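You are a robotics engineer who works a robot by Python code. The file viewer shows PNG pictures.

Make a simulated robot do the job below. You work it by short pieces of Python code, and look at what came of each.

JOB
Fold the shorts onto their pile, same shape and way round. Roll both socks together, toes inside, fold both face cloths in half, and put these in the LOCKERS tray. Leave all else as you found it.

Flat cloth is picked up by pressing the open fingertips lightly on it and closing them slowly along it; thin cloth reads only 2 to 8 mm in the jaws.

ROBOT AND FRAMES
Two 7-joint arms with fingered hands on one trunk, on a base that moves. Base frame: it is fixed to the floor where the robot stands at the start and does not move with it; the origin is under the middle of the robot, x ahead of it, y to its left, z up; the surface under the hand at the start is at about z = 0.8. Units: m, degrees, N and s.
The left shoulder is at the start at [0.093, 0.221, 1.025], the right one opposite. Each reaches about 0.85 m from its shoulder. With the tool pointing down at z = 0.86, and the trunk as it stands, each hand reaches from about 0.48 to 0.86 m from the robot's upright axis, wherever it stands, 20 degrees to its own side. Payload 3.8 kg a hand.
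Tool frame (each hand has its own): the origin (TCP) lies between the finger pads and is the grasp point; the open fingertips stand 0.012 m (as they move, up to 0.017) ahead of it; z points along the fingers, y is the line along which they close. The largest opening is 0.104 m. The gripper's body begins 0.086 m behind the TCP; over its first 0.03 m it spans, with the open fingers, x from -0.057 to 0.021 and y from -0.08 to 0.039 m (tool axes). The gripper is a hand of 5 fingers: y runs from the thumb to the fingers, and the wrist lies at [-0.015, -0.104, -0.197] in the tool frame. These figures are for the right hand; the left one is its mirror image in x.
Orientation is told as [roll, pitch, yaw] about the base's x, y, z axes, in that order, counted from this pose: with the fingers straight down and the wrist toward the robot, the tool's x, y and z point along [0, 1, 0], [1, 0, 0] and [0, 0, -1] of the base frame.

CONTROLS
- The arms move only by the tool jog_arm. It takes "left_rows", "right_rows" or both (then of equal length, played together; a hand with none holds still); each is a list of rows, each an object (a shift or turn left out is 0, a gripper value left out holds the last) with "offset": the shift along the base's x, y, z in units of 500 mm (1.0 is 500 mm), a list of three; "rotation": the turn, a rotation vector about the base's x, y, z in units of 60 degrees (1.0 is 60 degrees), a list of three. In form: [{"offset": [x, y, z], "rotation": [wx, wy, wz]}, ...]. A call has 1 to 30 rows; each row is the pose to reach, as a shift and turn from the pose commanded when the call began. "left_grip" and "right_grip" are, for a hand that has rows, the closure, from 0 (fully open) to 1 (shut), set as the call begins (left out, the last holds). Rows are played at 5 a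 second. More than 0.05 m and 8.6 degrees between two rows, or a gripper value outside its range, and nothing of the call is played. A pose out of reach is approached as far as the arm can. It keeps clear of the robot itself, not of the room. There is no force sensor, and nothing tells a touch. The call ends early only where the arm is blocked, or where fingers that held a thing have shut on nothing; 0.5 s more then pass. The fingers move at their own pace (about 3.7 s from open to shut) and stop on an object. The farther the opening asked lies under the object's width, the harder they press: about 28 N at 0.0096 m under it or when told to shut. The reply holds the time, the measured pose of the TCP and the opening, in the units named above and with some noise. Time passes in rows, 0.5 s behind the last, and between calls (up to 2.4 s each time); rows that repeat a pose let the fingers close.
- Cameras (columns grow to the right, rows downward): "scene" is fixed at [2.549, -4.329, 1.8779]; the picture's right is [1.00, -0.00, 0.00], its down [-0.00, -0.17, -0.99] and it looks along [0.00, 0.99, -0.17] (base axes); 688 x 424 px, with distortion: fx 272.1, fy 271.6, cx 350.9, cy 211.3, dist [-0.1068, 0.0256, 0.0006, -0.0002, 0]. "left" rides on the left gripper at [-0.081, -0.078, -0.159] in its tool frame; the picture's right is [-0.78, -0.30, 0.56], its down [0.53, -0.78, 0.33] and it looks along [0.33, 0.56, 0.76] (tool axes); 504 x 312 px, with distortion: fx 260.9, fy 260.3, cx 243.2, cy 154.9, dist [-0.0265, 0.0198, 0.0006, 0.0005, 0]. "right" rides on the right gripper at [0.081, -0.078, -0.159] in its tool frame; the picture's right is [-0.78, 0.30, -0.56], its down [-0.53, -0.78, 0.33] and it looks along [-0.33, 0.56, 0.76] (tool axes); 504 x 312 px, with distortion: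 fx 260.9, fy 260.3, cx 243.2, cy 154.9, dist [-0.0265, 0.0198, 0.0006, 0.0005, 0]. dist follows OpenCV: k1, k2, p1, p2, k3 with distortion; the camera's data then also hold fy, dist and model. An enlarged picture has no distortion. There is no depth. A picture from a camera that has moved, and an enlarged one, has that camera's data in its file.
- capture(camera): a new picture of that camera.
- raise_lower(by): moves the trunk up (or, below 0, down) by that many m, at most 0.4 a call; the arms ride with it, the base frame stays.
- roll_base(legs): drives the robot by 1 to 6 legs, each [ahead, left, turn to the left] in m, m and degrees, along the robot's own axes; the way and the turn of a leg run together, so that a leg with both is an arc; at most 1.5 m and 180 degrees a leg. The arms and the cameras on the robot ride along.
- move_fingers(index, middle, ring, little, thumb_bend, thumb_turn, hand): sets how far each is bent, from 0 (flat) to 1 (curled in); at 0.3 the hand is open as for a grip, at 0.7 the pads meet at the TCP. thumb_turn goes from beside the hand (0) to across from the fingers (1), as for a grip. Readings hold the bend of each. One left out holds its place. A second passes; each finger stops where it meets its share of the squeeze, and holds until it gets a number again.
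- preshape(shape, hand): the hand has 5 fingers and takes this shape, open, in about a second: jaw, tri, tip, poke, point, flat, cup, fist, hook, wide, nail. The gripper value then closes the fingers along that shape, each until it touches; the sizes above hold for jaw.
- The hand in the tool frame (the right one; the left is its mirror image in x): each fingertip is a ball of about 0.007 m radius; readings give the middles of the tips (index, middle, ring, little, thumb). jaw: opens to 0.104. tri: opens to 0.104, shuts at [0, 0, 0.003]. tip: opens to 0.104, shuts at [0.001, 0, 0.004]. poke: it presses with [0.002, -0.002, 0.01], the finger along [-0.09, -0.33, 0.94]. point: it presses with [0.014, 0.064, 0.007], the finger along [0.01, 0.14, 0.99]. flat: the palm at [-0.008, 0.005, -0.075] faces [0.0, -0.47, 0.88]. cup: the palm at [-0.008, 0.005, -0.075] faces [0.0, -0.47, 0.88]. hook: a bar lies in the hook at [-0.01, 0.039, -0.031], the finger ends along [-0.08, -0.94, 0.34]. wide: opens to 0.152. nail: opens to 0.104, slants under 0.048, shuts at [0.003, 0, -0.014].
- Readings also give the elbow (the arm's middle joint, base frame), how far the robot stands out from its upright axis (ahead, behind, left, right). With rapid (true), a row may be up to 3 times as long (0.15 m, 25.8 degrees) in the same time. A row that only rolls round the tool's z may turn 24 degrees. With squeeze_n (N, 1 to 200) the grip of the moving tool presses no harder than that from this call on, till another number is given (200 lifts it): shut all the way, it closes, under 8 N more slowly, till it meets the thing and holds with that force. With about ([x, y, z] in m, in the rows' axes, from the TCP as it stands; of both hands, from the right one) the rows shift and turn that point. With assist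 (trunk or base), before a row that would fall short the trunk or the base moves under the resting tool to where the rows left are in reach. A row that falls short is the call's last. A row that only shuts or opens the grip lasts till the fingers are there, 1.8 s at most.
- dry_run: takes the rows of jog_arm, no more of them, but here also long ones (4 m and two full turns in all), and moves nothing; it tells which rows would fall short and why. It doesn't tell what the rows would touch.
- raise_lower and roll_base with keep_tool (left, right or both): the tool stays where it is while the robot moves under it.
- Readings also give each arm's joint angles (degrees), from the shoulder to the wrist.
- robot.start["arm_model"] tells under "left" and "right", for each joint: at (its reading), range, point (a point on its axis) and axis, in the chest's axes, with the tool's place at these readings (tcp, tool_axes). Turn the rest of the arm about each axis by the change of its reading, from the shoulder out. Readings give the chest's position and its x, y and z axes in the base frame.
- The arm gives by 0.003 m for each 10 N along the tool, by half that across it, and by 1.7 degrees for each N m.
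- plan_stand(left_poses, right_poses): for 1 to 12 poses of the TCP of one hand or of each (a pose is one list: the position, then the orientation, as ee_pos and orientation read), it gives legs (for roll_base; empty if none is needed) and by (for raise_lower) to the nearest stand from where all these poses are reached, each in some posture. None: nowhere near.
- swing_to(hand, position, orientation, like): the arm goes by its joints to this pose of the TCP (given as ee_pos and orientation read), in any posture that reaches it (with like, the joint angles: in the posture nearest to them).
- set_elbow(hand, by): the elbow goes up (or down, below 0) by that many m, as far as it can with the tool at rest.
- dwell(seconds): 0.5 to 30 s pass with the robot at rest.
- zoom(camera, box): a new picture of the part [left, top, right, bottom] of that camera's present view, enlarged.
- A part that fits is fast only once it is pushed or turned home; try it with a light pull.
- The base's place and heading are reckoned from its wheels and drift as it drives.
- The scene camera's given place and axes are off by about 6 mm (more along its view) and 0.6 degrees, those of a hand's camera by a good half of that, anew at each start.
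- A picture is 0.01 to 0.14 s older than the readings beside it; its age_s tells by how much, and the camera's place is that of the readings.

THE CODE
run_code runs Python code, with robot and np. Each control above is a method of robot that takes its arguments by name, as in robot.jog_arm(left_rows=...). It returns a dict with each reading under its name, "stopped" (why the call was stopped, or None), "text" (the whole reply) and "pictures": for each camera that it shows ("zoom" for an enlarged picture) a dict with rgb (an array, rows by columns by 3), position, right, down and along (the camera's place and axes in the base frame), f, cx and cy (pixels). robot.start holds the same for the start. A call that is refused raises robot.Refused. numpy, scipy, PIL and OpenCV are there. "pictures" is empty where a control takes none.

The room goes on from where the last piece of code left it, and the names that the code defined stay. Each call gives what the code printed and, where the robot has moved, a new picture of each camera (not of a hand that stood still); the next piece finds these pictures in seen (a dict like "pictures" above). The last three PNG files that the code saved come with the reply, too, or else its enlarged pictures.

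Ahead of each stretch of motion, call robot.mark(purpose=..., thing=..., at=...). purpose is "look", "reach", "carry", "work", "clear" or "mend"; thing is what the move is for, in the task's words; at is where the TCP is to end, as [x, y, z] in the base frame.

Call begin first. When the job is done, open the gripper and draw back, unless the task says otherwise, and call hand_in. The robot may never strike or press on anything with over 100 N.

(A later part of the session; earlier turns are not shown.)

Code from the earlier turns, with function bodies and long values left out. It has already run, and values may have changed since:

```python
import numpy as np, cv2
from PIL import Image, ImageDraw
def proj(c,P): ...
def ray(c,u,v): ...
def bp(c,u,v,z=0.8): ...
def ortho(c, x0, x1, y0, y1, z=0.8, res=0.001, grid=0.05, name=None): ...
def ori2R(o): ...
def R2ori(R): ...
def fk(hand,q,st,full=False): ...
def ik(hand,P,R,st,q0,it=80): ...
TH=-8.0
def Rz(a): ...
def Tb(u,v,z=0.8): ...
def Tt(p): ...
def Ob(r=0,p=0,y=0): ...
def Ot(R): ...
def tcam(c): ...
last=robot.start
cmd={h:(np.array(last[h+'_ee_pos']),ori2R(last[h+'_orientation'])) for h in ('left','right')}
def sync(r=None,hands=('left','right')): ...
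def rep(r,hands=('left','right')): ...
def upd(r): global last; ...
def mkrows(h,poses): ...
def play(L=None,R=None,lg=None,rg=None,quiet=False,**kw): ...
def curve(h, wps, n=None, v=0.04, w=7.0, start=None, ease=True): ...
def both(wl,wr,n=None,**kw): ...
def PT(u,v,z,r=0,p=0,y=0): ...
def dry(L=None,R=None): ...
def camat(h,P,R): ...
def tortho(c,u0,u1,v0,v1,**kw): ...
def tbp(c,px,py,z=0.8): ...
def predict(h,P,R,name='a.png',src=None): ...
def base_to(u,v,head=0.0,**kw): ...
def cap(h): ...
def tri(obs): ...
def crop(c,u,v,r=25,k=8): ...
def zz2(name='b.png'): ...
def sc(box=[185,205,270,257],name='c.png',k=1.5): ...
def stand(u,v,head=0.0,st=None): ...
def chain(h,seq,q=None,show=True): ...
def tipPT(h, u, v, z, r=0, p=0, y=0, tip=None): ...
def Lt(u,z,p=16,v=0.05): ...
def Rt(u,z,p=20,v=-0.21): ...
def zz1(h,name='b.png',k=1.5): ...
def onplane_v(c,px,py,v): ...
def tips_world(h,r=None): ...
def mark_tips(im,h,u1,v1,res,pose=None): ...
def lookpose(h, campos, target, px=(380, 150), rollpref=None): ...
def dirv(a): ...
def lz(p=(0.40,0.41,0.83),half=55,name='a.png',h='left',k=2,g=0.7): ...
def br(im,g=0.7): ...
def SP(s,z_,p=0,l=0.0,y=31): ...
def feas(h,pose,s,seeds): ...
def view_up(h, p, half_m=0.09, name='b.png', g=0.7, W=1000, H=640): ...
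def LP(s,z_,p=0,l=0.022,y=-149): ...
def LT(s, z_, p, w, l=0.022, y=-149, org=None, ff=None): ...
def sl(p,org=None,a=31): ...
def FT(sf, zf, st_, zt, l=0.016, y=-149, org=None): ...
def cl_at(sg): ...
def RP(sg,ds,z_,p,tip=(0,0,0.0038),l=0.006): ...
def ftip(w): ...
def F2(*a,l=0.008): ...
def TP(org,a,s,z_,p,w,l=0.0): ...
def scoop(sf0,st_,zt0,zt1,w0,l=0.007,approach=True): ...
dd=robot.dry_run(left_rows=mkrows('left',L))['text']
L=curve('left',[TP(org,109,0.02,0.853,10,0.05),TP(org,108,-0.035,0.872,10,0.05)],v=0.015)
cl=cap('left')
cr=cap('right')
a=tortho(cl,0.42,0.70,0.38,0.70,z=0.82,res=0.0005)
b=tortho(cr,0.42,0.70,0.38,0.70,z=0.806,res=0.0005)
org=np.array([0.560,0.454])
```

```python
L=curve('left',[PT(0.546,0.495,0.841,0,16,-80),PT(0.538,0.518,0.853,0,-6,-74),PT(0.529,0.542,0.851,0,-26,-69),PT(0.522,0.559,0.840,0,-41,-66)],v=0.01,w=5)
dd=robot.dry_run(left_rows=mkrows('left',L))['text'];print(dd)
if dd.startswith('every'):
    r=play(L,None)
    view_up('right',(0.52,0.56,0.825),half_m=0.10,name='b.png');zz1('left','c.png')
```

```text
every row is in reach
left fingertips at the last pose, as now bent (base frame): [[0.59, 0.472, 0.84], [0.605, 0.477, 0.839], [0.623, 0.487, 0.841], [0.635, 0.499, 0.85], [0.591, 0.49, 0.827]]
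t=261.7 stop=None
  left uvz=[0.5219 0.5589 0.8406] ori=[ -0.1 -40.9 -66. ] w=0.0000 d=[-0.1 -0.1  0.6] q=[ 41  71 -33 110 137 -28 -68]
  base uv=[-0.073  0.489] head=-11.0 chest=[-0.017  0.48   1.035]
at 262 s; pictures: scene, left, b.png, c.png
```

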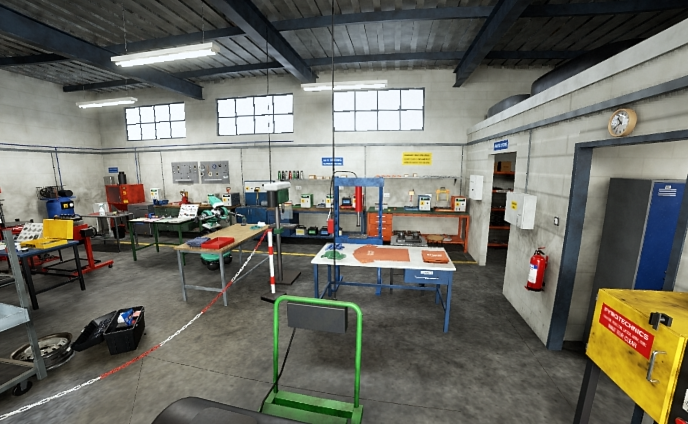

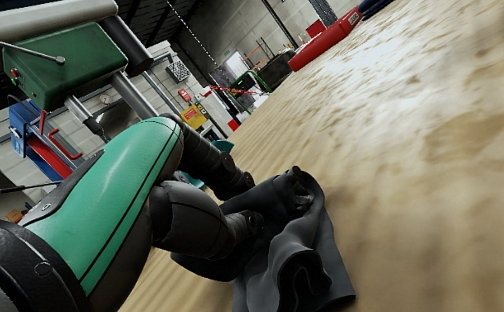

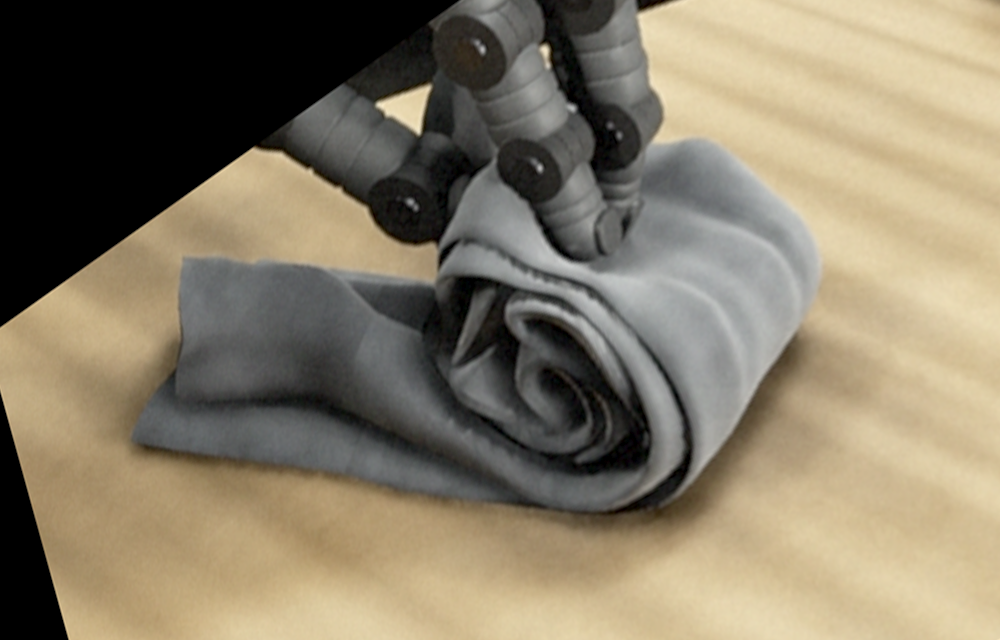

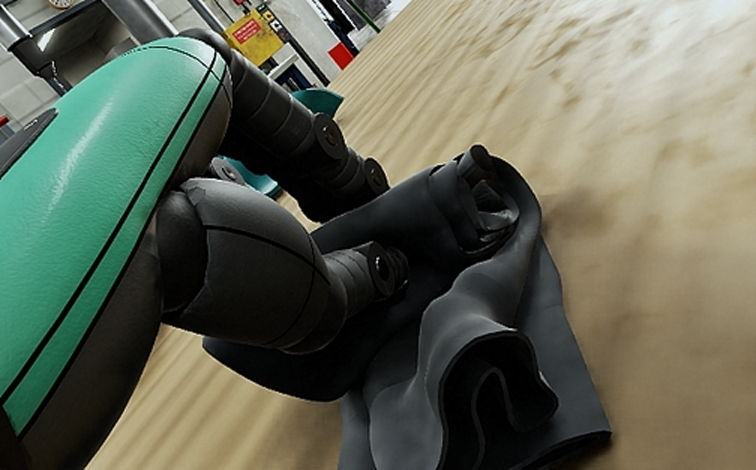

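```python
org=np.array([0.522,0.559])
L=[TP(org,114,-0.009+0.0042*i,max(0.835,0.843-0.0012*i),min(10,-41+6*i),min(0.05,0.0056*i)) for i in range(1,12)]
dry(L,None)
r=play(L,None,lg=1-0.05/0.104)
view_up('right',(0.51,0.58,0.825),half_m=0.10,name='c.png')
L=curve('left',[TP(org,114,0.034,0.856,10,0.05),TP(org,114,-0.02,0.875,10,0.05)],v=0.015)
r=play(L,None)
cl=cap('left');cr=cap('right')
a=tortho(cl,0.40,0.68,0.44,0.76,z=0.82,res=0.0005);b=tortho(cr,0.40,0.68,0.44,0.76,z=0.806,res=0.0005)
Image.fromarray(br(np.hstack([a,b]))).save('a.png')
vw=view_up('right',(0.51,0.58,0.825),half_m=0.10,name='b.png')
```

```text
every row is in reach
left fingertips at the last pose, as now bent (base frame): [[0.57, 0.539, 0.839], [0.586, 0.545, 0.837], [0.604, 0.552, 0.843], [0.619, 0.554, 0.856], [0.572, 0.56, 0.843]]
t=264.6 stop=None
  left uvz=[0.4948 0.6213 0.8451] ori=[ -0.2  10.1 -65.9] w=0.0494 d=[ 0.6 -0.   0.1] q=[ 82  64 -54 106  91 -79 -16]
  base uv=[-0.073  0.489] head=-11.0 chest=[-0.017  0.48   1.035]
t=267.0 stop=None
  left uvz=[0.5174 0.5687 0.8853] ori=[ -0.2  10.3 -65.9] w=0.0494 d=[-0.1 -0.3  0.3] q=[ 89  52 -55  98  88 -86 -12]
  base uv=[-0.073  0.489] head=-11.0 chest=[-0.017  0.48   1.035]
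at 267 s; pictures: scene, left, c.png, a.png, b.png
```

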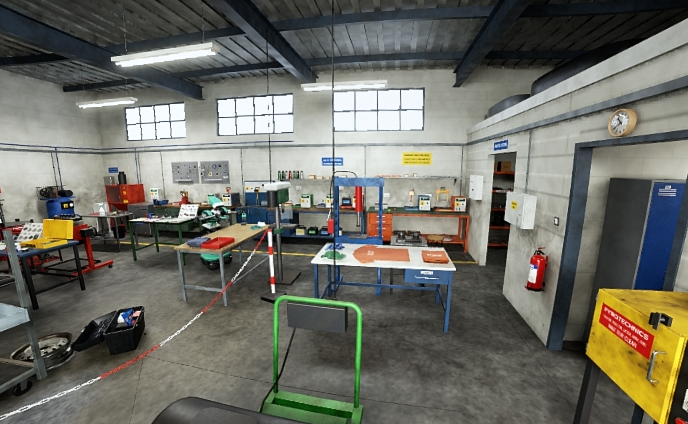

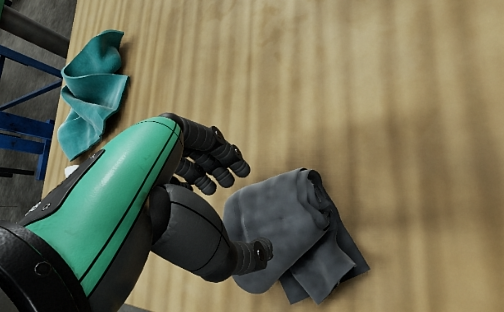

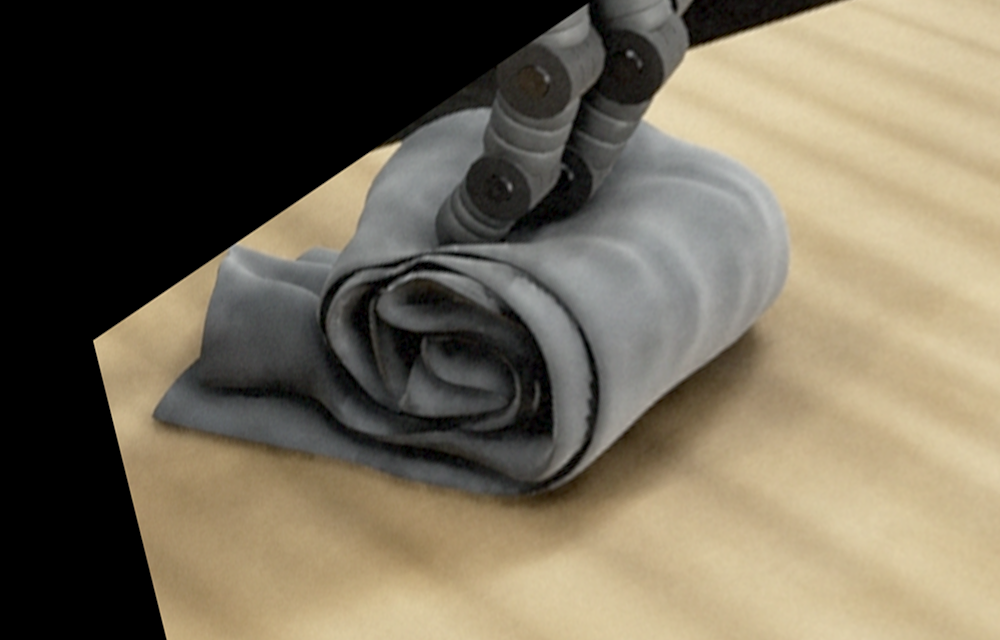

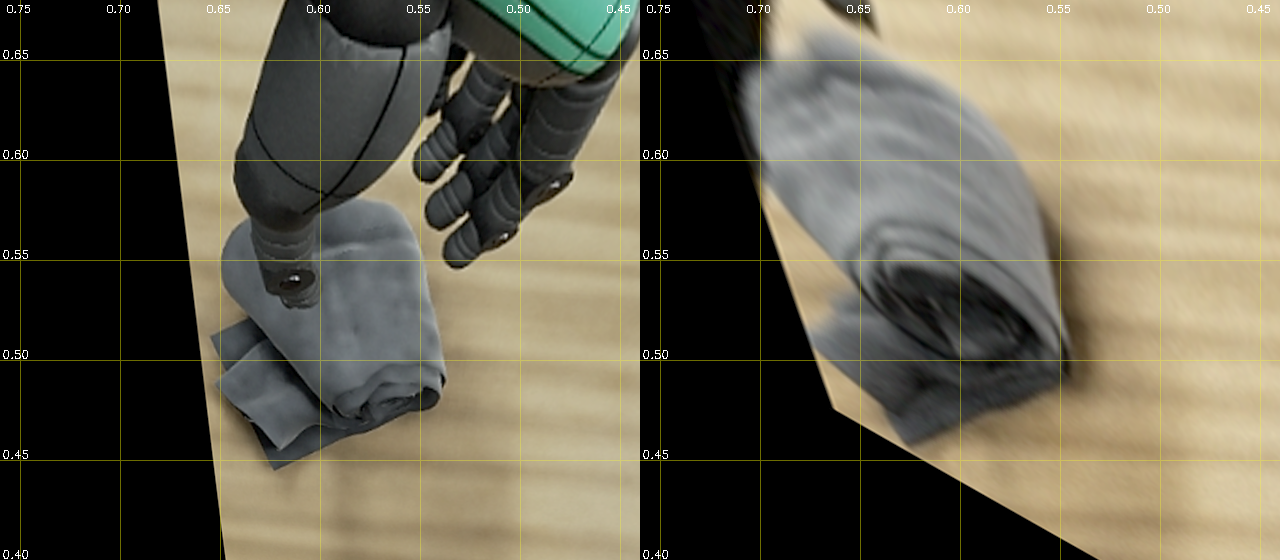

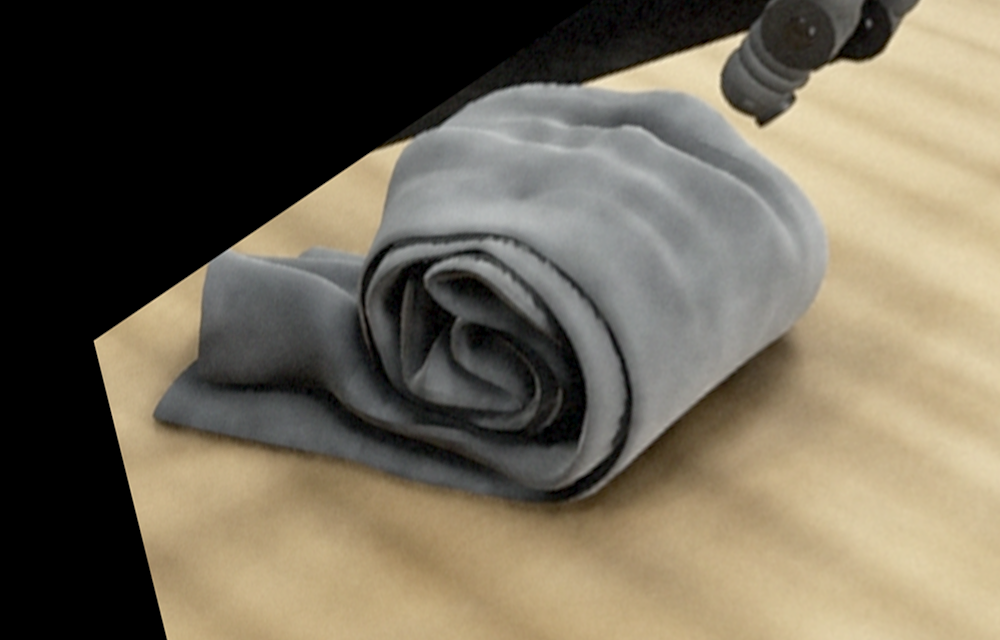

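```python
org=np.array([0.528,0.547]);ya=110-180
scoop(-0.016,0.046,0.836,0.8235,0.053,l=0.006)
p0=Tt(cmd['left'][0]);d=dirv(112)
def Q(s,z_,p,y): return PT(*(p0[:2]+d*s),z_,0,p,y)
L=curve('left',[Q(-0.02,0.83,34,-70),Q(-0.085,0.834,26,-69),Q(-0.085,0.847,10,-67),Q(-0.066,0.856,-10,-64),Q(-0.04,0.853,-28,-62),Q(-0.018,0.842,-44,-60)],v=0.014,w=5)
dd=robot.dry_run(left_rows=mkrows('left',L))['text'];print(dd,len(L))
if dd.startswith('every'):
    r=play(L,None)
    view_up('right',(0.52,0.56,0.825),half_m=0.10,name='a.png')
```

```text
t=269.0 stop=None
  left uvz=[0.5179 0.5579 0.8257] ori=[ -0.1  24.6 -70. ] w=0.0528 d=[ 0.1  0.3 -0.3] q=[ 91  42 -64  90  81 -92 -15]
  base uv=[-0.073  0.489] head=-11.0 chest=[-0.018  0.48   1.036]
[(0.048, 25), (0.042, 26), (0.037, 27), (0.031, 28), (0.026, 29), (0.02, 31), (0.015, 33), (0.011, 35), (0.007, 38)]
t=272.0 stop=None
  left uvz=[0.5106 0.5779 0.8205] ori=[ -0.2  38.3 -70.1] w=0.0000 d=[ 0.3 -0.1  0.5] q=[  94   37  -69   85   78 -103  -14]
  base uv=[-0.073  0.489] head=-11.0 chest=[-0.018  0.48   1.036]
[[-0.0067, 0.0029, 0.0043], [0.013, 0.0015, 0.0042], [0.0277, 0.0008, 0.0012], [0.0437, 0.002, -0.0117], [-0.0017, -0.0207, 0.0035]]
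every row is in reach
left fingertips at the last pose, as now bent (base frame): [[0.587, 0.476, 0.841], [0.604, 0.485, 0.84], [0.617, 0.493, 0.842], [0.628, 0.506, 0.852], [0.585, 0.494, 0.825]] 24
t=278.1 stop=None
  left uvz=[0.5177 0.5614 0.8418] ori=[  0.2 -43.9 -60.3] w=0.0000 d=[ 0.6  0.1 -0.2] q=[ 27  71 -20 115 133 -21 -66]
  base uv=[-0.073  0.489] head=-11.0 chest=[-0.017  0.48   1.035]
at 278 s; pictures: scene, left, b.png, c.png, a.png
```

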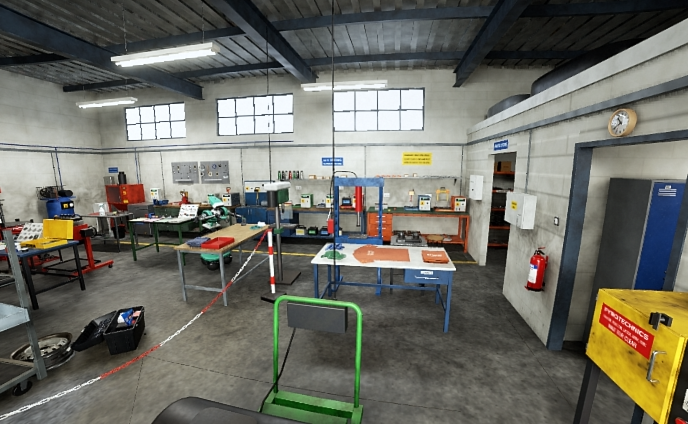

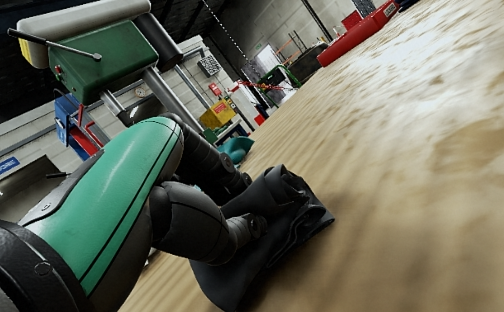

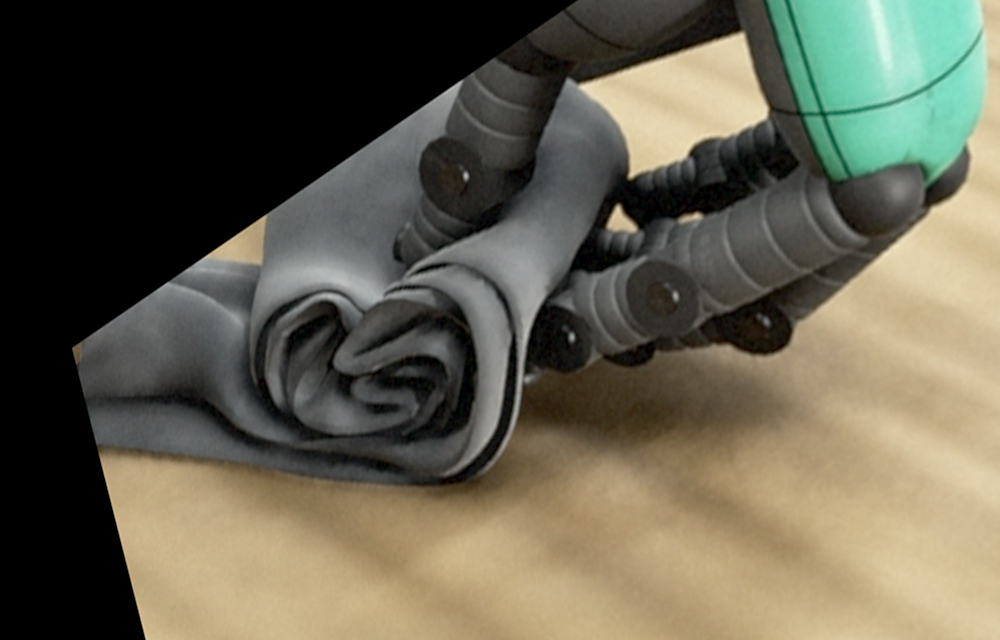

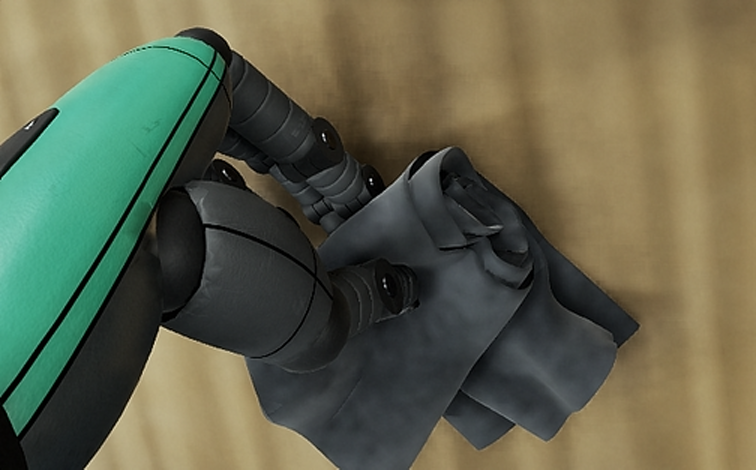

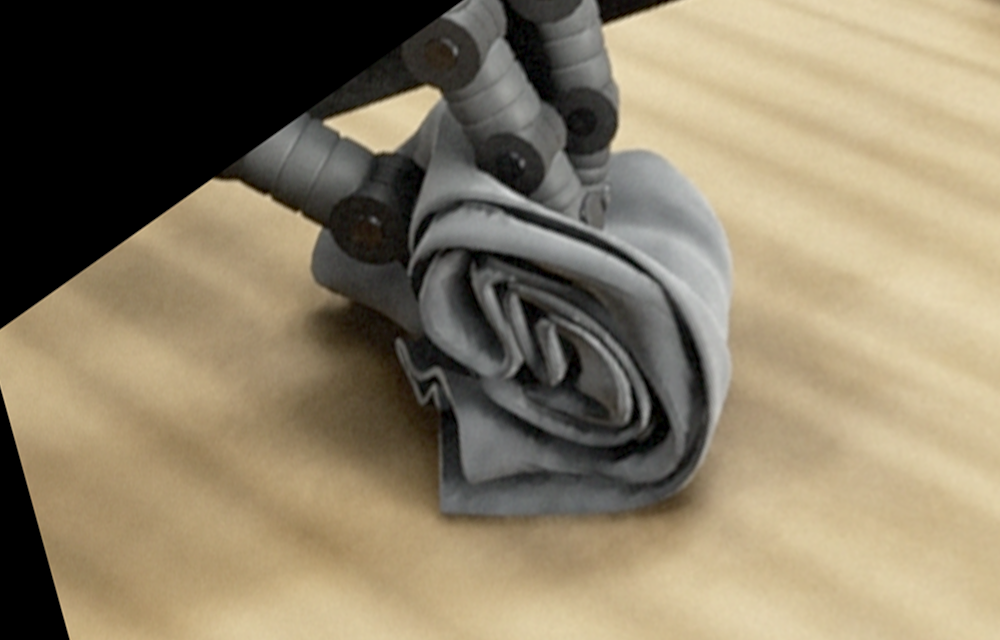

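```python
org=Tt(cmd['left'][0])[:2]
L=[TP(org,120,-0.009+0.003*i,max(0.838,0.845-0.0012*i),min(6,-44+6*i),min(0.05,0.0056*i)) for i in range(1,10)]
r=play(L,None,lg=1-0.05/0.104)
view_up('right',(0.52,0.56,0.825),half_m=0.10,name='c.png')
robot.mark(purpose='clear',thing='socks',at=Tb(0.53,0.56,0.90).tolist())
L=curve('left',[TP(org,120,0.016,0.86,6,0.05),TP(org,118,-0.02,0.895,6,0.05)],v=0.015)
r=play(L,None)
cl=cap('left');cr=cap('right')
a=tortho(cl,0.40,0.68,0.44,0.76,z=0.825,res=0.0005)
Image.fromarray(br(a)).save('a.png')
vw=view_up('right',(0.52,0.56,0.825),half_m=0.10,name='b.png')
```

```text
t=280.5 stop=None
  left uvz=[0.4925 0.6046 0.8459] ori=[  0.    6.2 -59.7] w=0.0494 d=[0.3 0.4 0. ] q=[ 75  64 -48 111  86 -76  -8]
  base uv=[-0.073  0.489] head=-11.0 chest=[-0.017  0.48   1.035]
t=282.4 stop=None
  left uvz=[0.5119 0.571  0.9022] ori=[  0.    6.2 -62. ] w=0.0502 d=[ 0.3 -0.6 -0.7] q=[ 85  54 -48 103  86 -86  -8]
  base uv=[-0.073  0.489] head=-11.0 chest=[-0.017  0.48   1.035]
at 282 s; pictures: scene, left, c.png, a.png, b.png
```

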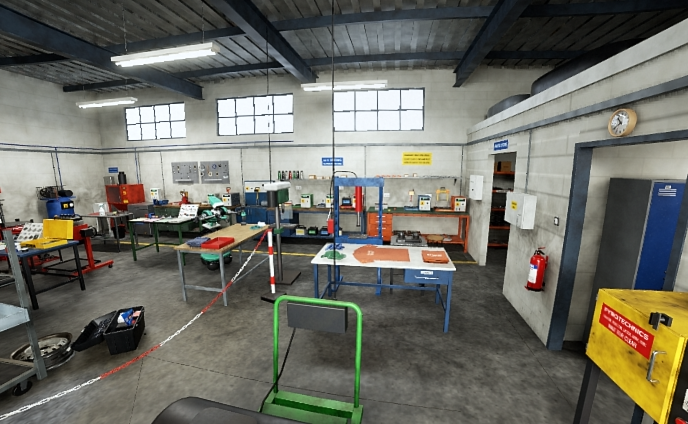

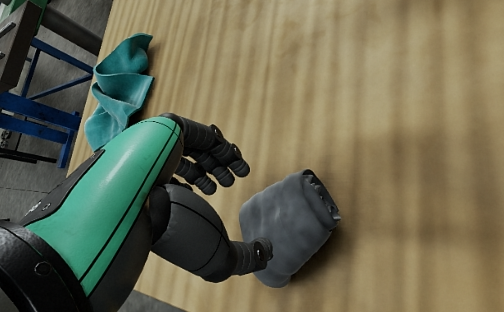

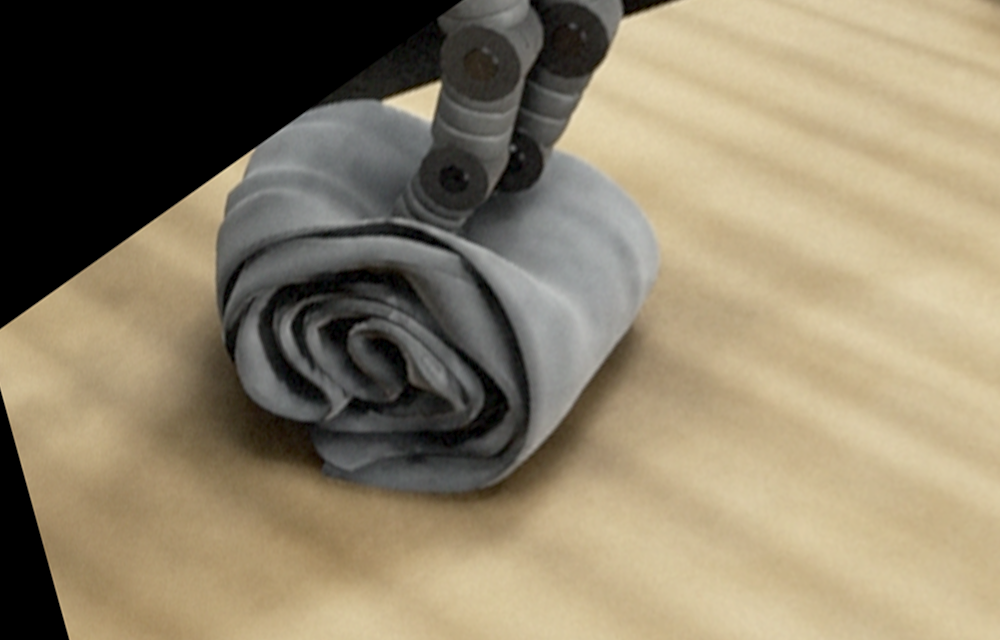

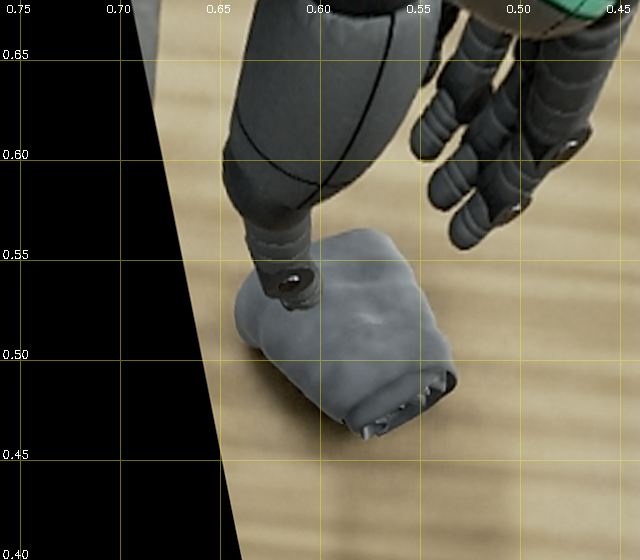

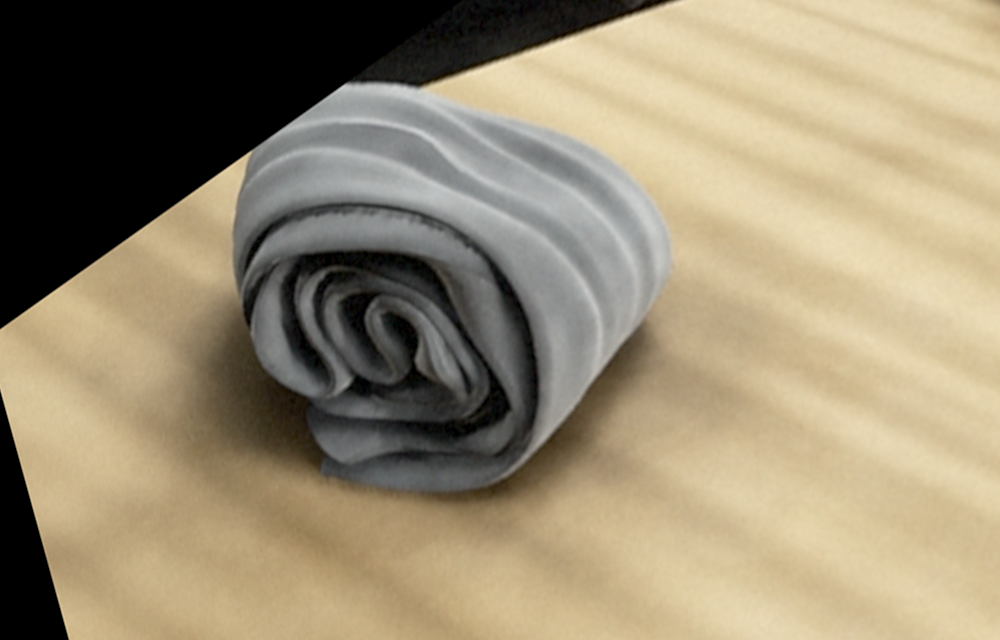

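```python
robot.mark(purpose='reach',thing='face cloths',at=Tb(0.82,0.35,0.83).tolist())
# where the hands shall be once the base stands at (0.11,0.26,-3)
def pre(pose,b1):
    b0=last['robot x, y, heading'];Rr=Rz(b0[2]-(b1[2]+TH));P,R=pose
    return (Rr@(P-Tb(b1[0],b1[1],0))+np.array([b0[0],b0[1],0]),Rr@R)
b1=(0.11,0.26,-3)
pl=PT(0.80,0.66,0.99,0,0,-25);pr=PT(0.76,0.17,0.99,0,0,20)
Image.fromarray(np.hstack([predict('left',*pl,None),predict('right',*pr,None)])).save('a.png')
L,R=both([pre(pl,b1)],[pre(pr,b1)])
print(Tt(L[-1][0]),Tt(R[-1][0]));dry(L,R)
zt=robot.zoom(camera='left',box=[60,20,190,160])['pictures']['zoom'];Image.fromarray(cv2.resize(br(zt['rgb']),None,fx=2,fy=2,interpolation=cv2.INTER_CUBIC)).save('b.png')
```

```text
[0.66561963 0.78882807 0.99      ] [0.55781409 0.30916364 0.99      ]
every row is in reach
left fingertips at the last pose, as now bent (base frame): [[0.789, 0.663, 0.986], [0.801, 0.676, 0.986], [0.813, 0.688, 0.99], [0.823, 0.699, 1.002], [0.744, 0.71, 0.987]]
right fingertips at the last pose, as now bent (base frame): [[0.607, 0.235, 0.986], [0.609, 0.218, 0.986], [0.61, 0.202, 0.99], [0.613, 0.187, 1.002], [0.582, 0.228, 0.987]]
at 282 s; pictures: scene, a.png, b.png
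```

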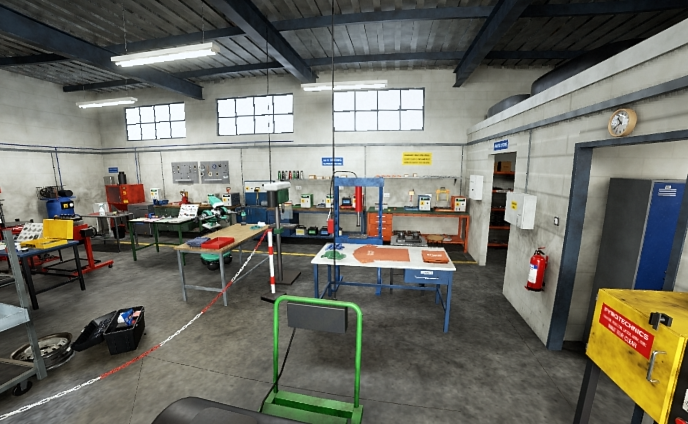

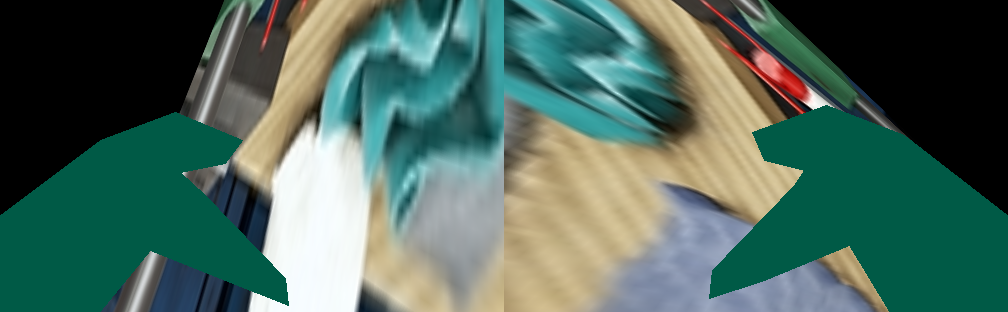

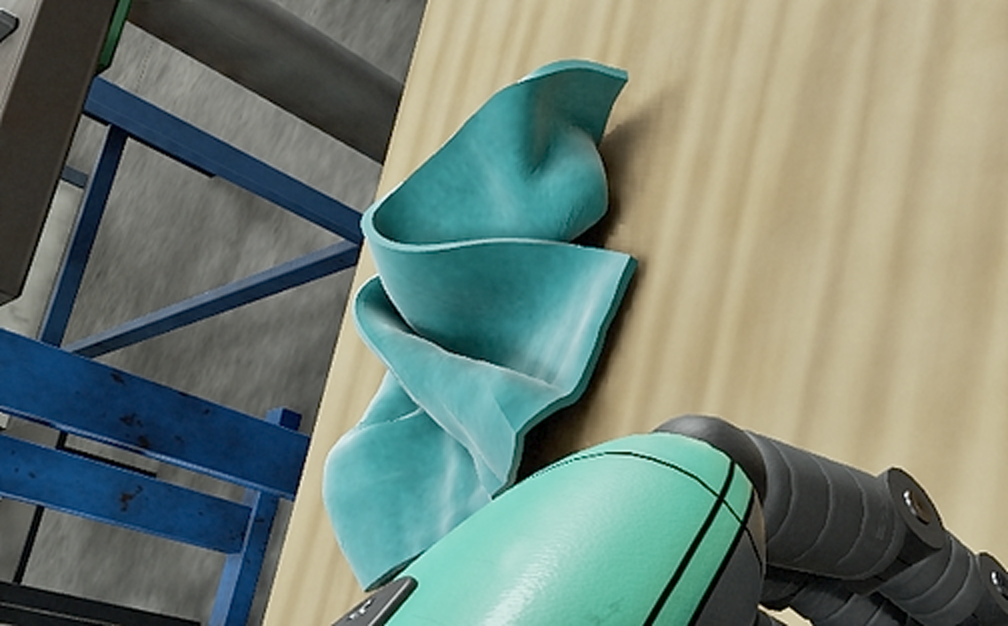

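```python
pl=PT(0.77,0.58,0.99,0,0,-25);pr=PT(0.76,0.19,0.99,0,0,20)
L,R=both([PT(0.54,0.61,0.95,0,4,-52),pre(pl,b1)],[pre(pr,b1)])
dry(L,R)
r=play(L,R,lg=0.5,rg=0.5)
r=base_to(*b1)
cl=cap('left');cr=cap('right')
a=tortho(cl,0.65,1.05,0.15,0.72,z=0.815,res=0.0008);b=tortho(cr,0.65,1.05,0.15,0.72,z=0.815,res=0.0008)
Image.fromarray(np.hstack([a,b])).save('a.png')
vl=view_up('left',(0.87,0.35,0.82),half_m=0.17,name='b.png',g=0.9);vr=view_up('right',(0.87,0.35,0.82),half_m=0.17,name='c.png',g=0.9)
```

```text
every row is in reach
left fingertips at the last pose, as now bent (base frame): [[0.739, 0.594, 0.986], [0.75, 0.607, 0.986], [0.762, 0.619, 0.99], [0.772, 0.63, 1.002], [0.694, 0.641, 0.987]]
right fingertips at the last pose, as now bent (base frame): [[0.612, 0.255, 0.986], [0.615, 0.238, 0.986], [0.616, 0.221, 0.99], [0.619, 0.206, 1.002], [0.588, 0.247, 0.987]]
t=284.2 stop=None
  left uvz=[0.6249 0.7135 0.9903] ori=[ -0.1   0.  -32.9] w=0.0517 d=[ 0.1 -0.3  0.3] q=[ 96  56 -44  78  78 -87  -5]
  right uvz=[0.5609 0.3287 0.9906] ori=[ 0.2 -0.1 11.9] w=0.0483 d=[ 0.3 -0.3  0.6] q=[112  26 -69  80  72 -81  30]
  base uv=[-0.073  0.489] head=-11.0 chest=[-0.017  0.48   1.035]
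t=287.2 stop=None
  left uvz=[0.7738 0.5816 0.9892] ori=[  0.    0.1 -24.9] w=0.0517 d=[0. 0. 0.] q=[ 96  56 -44  78  78 -87  -5]
  right uvz=[0.7633 0.1917 0.9893] ori=[ 0.2  0.1 19.8] w=0.0483 d=[0. 0. 0.] q=[112  26 -69  80  72 -81  30]
  base uv=[0.116 0.264] head=-3.1 chest=[0.17  0.261 1.034]
at 287 s; pictures: scene, right, left, a.png, b.png, c.png
```

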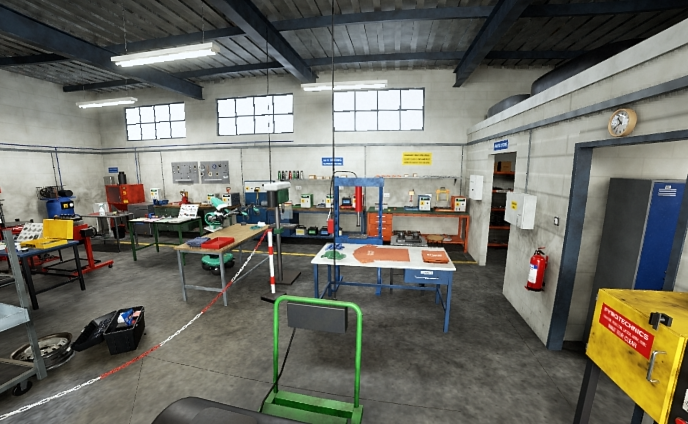

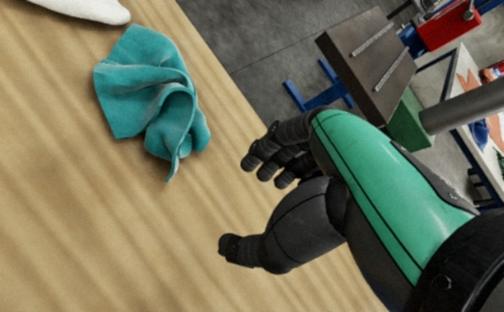

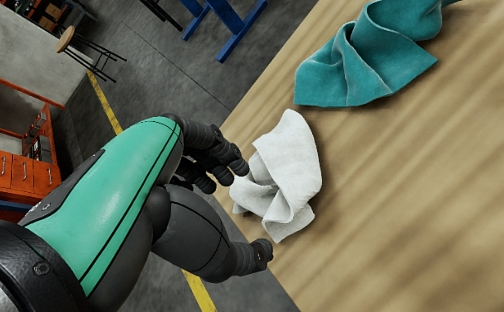

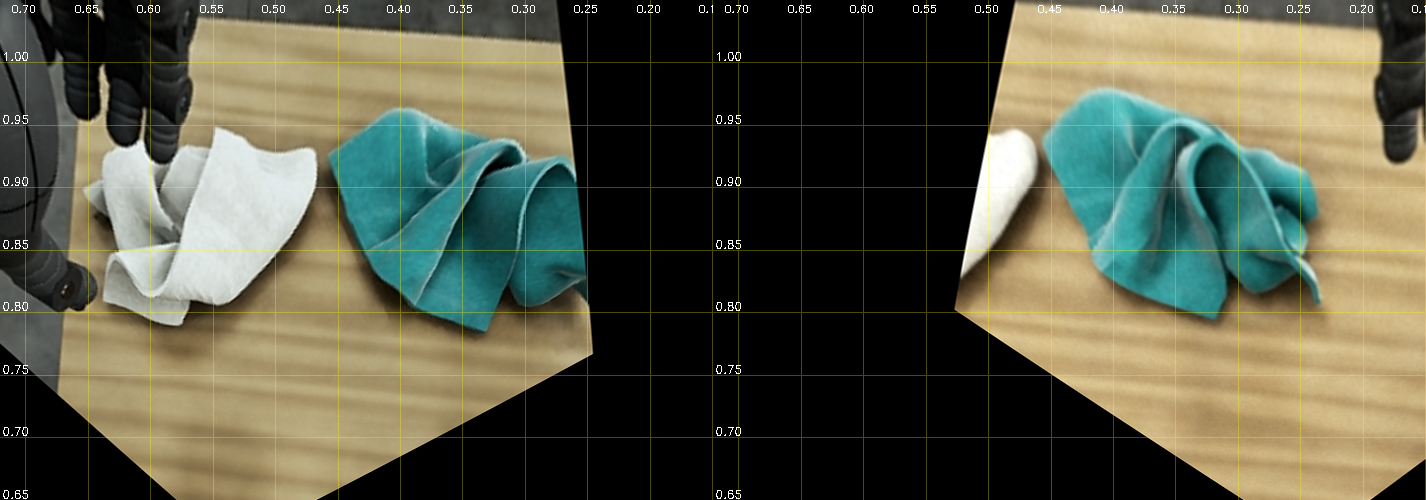

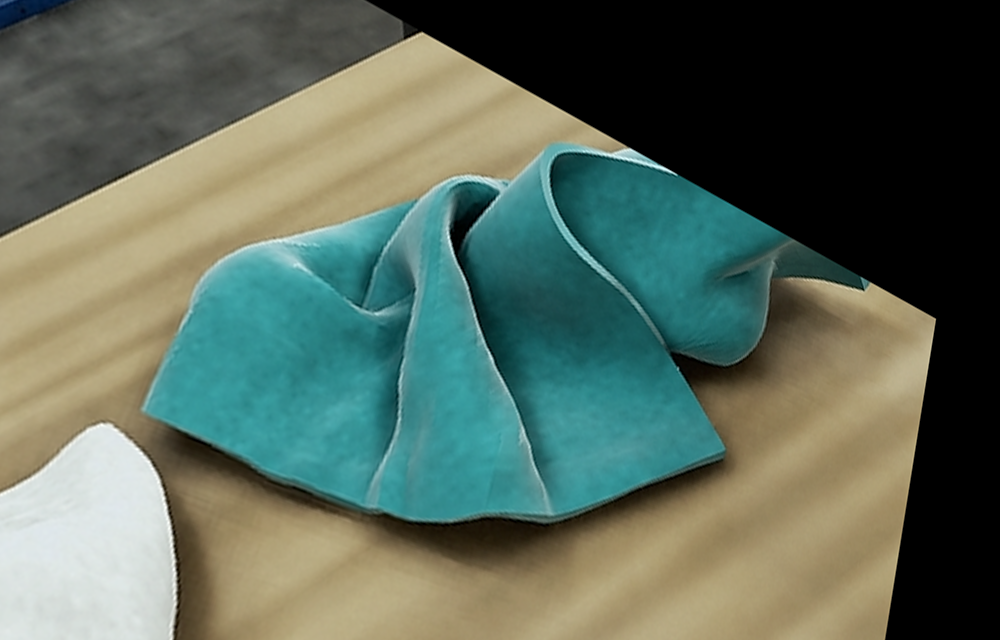

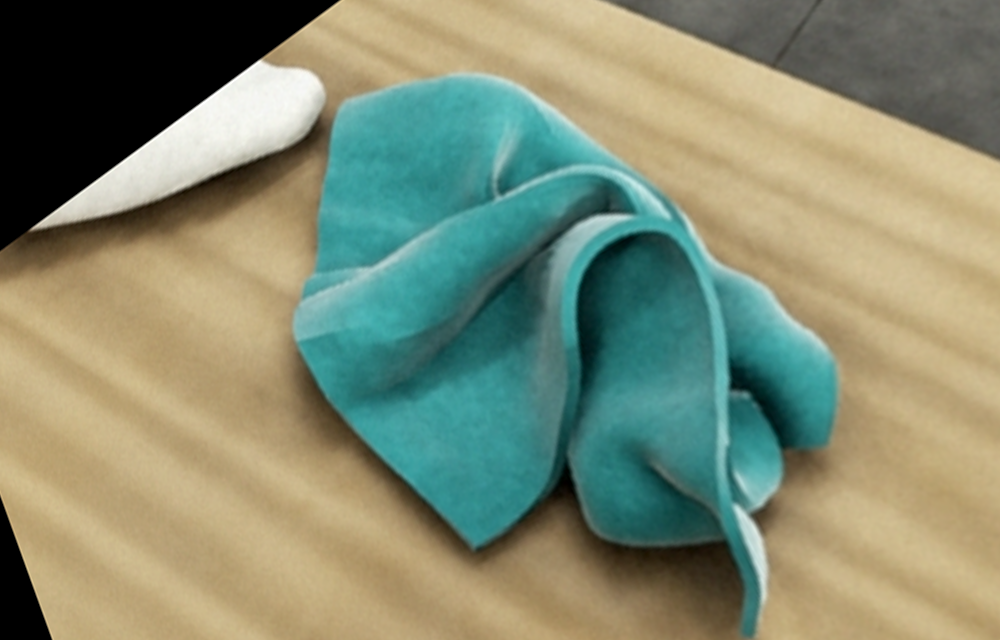

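```python
g=(0.810,0.340)
R=curve('right',[PT(0.795,0.315,0.885,0,0,20)])
dry(None,R+[PT(*g,0.85,0,-3,20),PT(*g,0.812,0,-3,20)])
r=play(None,R)
cr2=cap('right')
b=tortho(cr2,0.72,1.0,0.2,0.5,z=0.806,res=0.0005);mark_tips(b,'right',1.0,0.5,0.0005,PT(*g,0.812,0,-3,20));Image.fromarray(b).save('a.png')
vr2=view_up('right',(0.85,0.34,0.82),half_m=0.13,name='b.png',g=0.9)
```

```text
every row is in reach
right fingertips at the last pose, as now bent (base frame): [[0.88, 0.237, 0.81], [0.883, 0.221, 0.81], [0.888, 0.204, 0.814], [0.892, 0.19, 0.826], [0.816, 0.218, 0.807]]
t=288.6 stop=None
  right uvz=[0.7938 0.3161 0.8854] ori=[-0.   0.2 19.8] w=0.0483 d=[-1.2  1.1  0.4] q=[106   6 -77  64  62 -71  36]
  base uv=[0.116 0.264] head=-3.1 chest=[0.17  0.262 1.034]
at 289 s; pictures: scene, right, a.png, b.png
```

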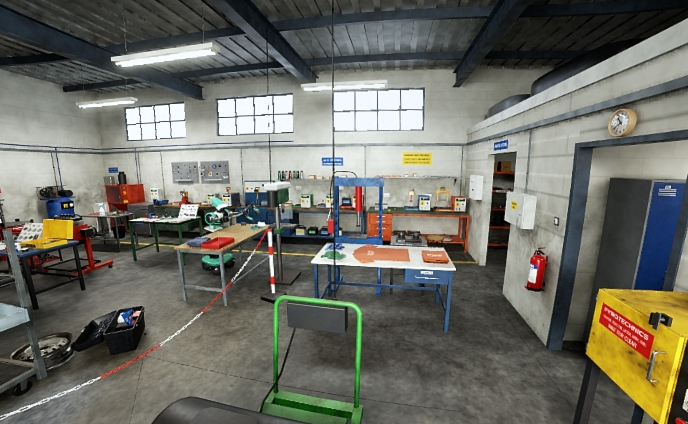

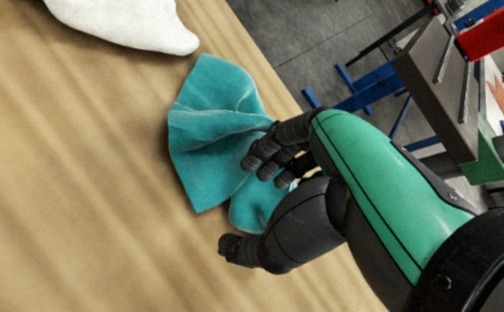

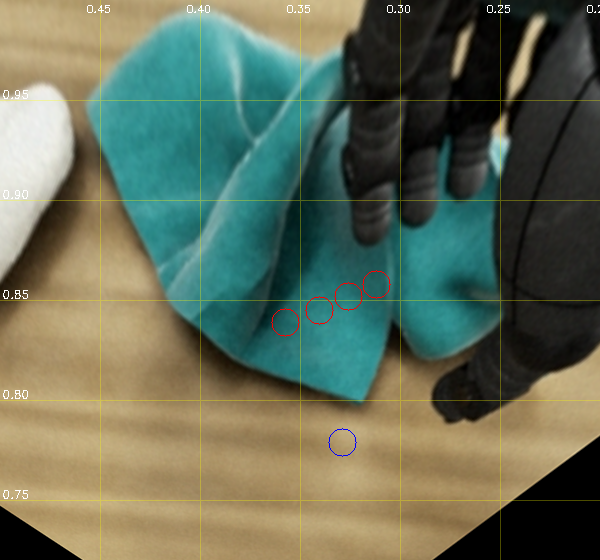

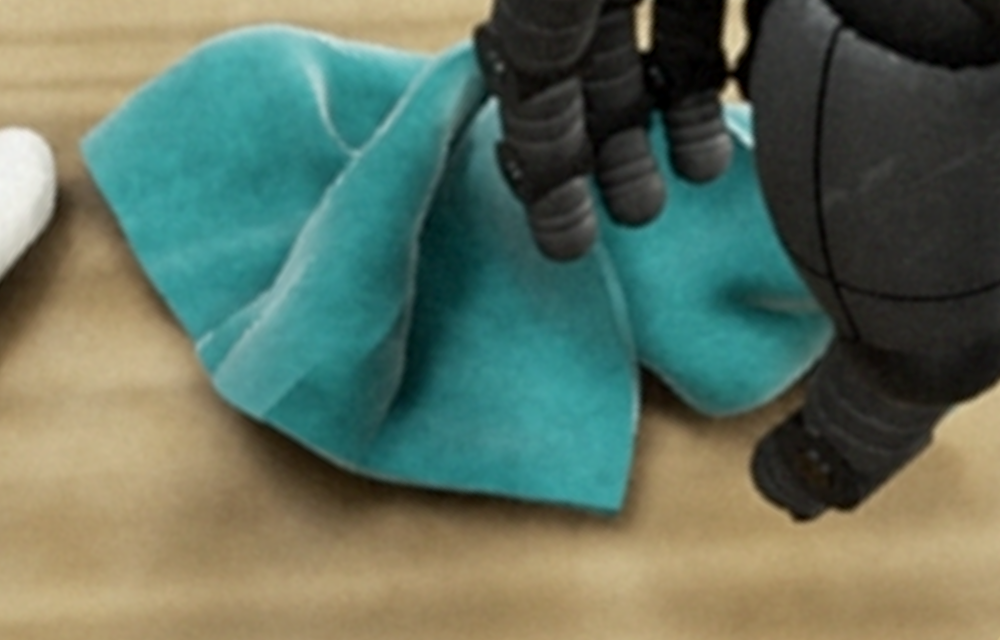

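```python
g=(0.817,0.340)
R=curve('right',[PT(*g,0.845,0,-3,20),PT(*g,0.822,0,-3,20)],v=0.02)+[PT(*g,0.815,0,-3,20),PT(*g,0.812,0,-3,20)]
r=play(None,R)
view_up('left',(0.82,0.34,0.82),half_m=0.09,name='a.png',g=0.9)
r=play(None,[R[-1]]*10,rg=1.0)
print(r['right_fingertips'])
view_up('left',(0.82,0.34,0.82),half_m=0.09,name='b.png',g=0.9);zz1('right','c.png')
```

```text
t=290.2 stop=None
  right uvz=[0.8165 0.3405 0.8142] ori=[-0.1 -3.  20.1] w=0.0483 d=[-0.5  0.5  2.2] q=[100   1 -80  56  55 -60  37]
  base uv=[0.116 0.264] head=-3.0 chest=[0.17  0.262 1.034]
t=295.0 stop=None
  right uvz=[0.8161 0.3403 0.8146] ori=[-0.1 -3.  20.1] w=0.0000 d=[-0.9  0.3  2.6] q=[100   1 -80  56  55 -60  37]
  base uv=[0.116 0.264] head=-3.0 chest=[0.17  0.262 1.034]
[[0.0071, 0.0016, 0.004], [-0.0113, 0.0022, 0.0033], [-0.029, 0.0003, 0.001], [-0.0434, 0.0026, -0.012], [-0.0017, 0.0003, 0.001]]
at 295 s; pictures: scene, right, a.png, b.png, c.png
```

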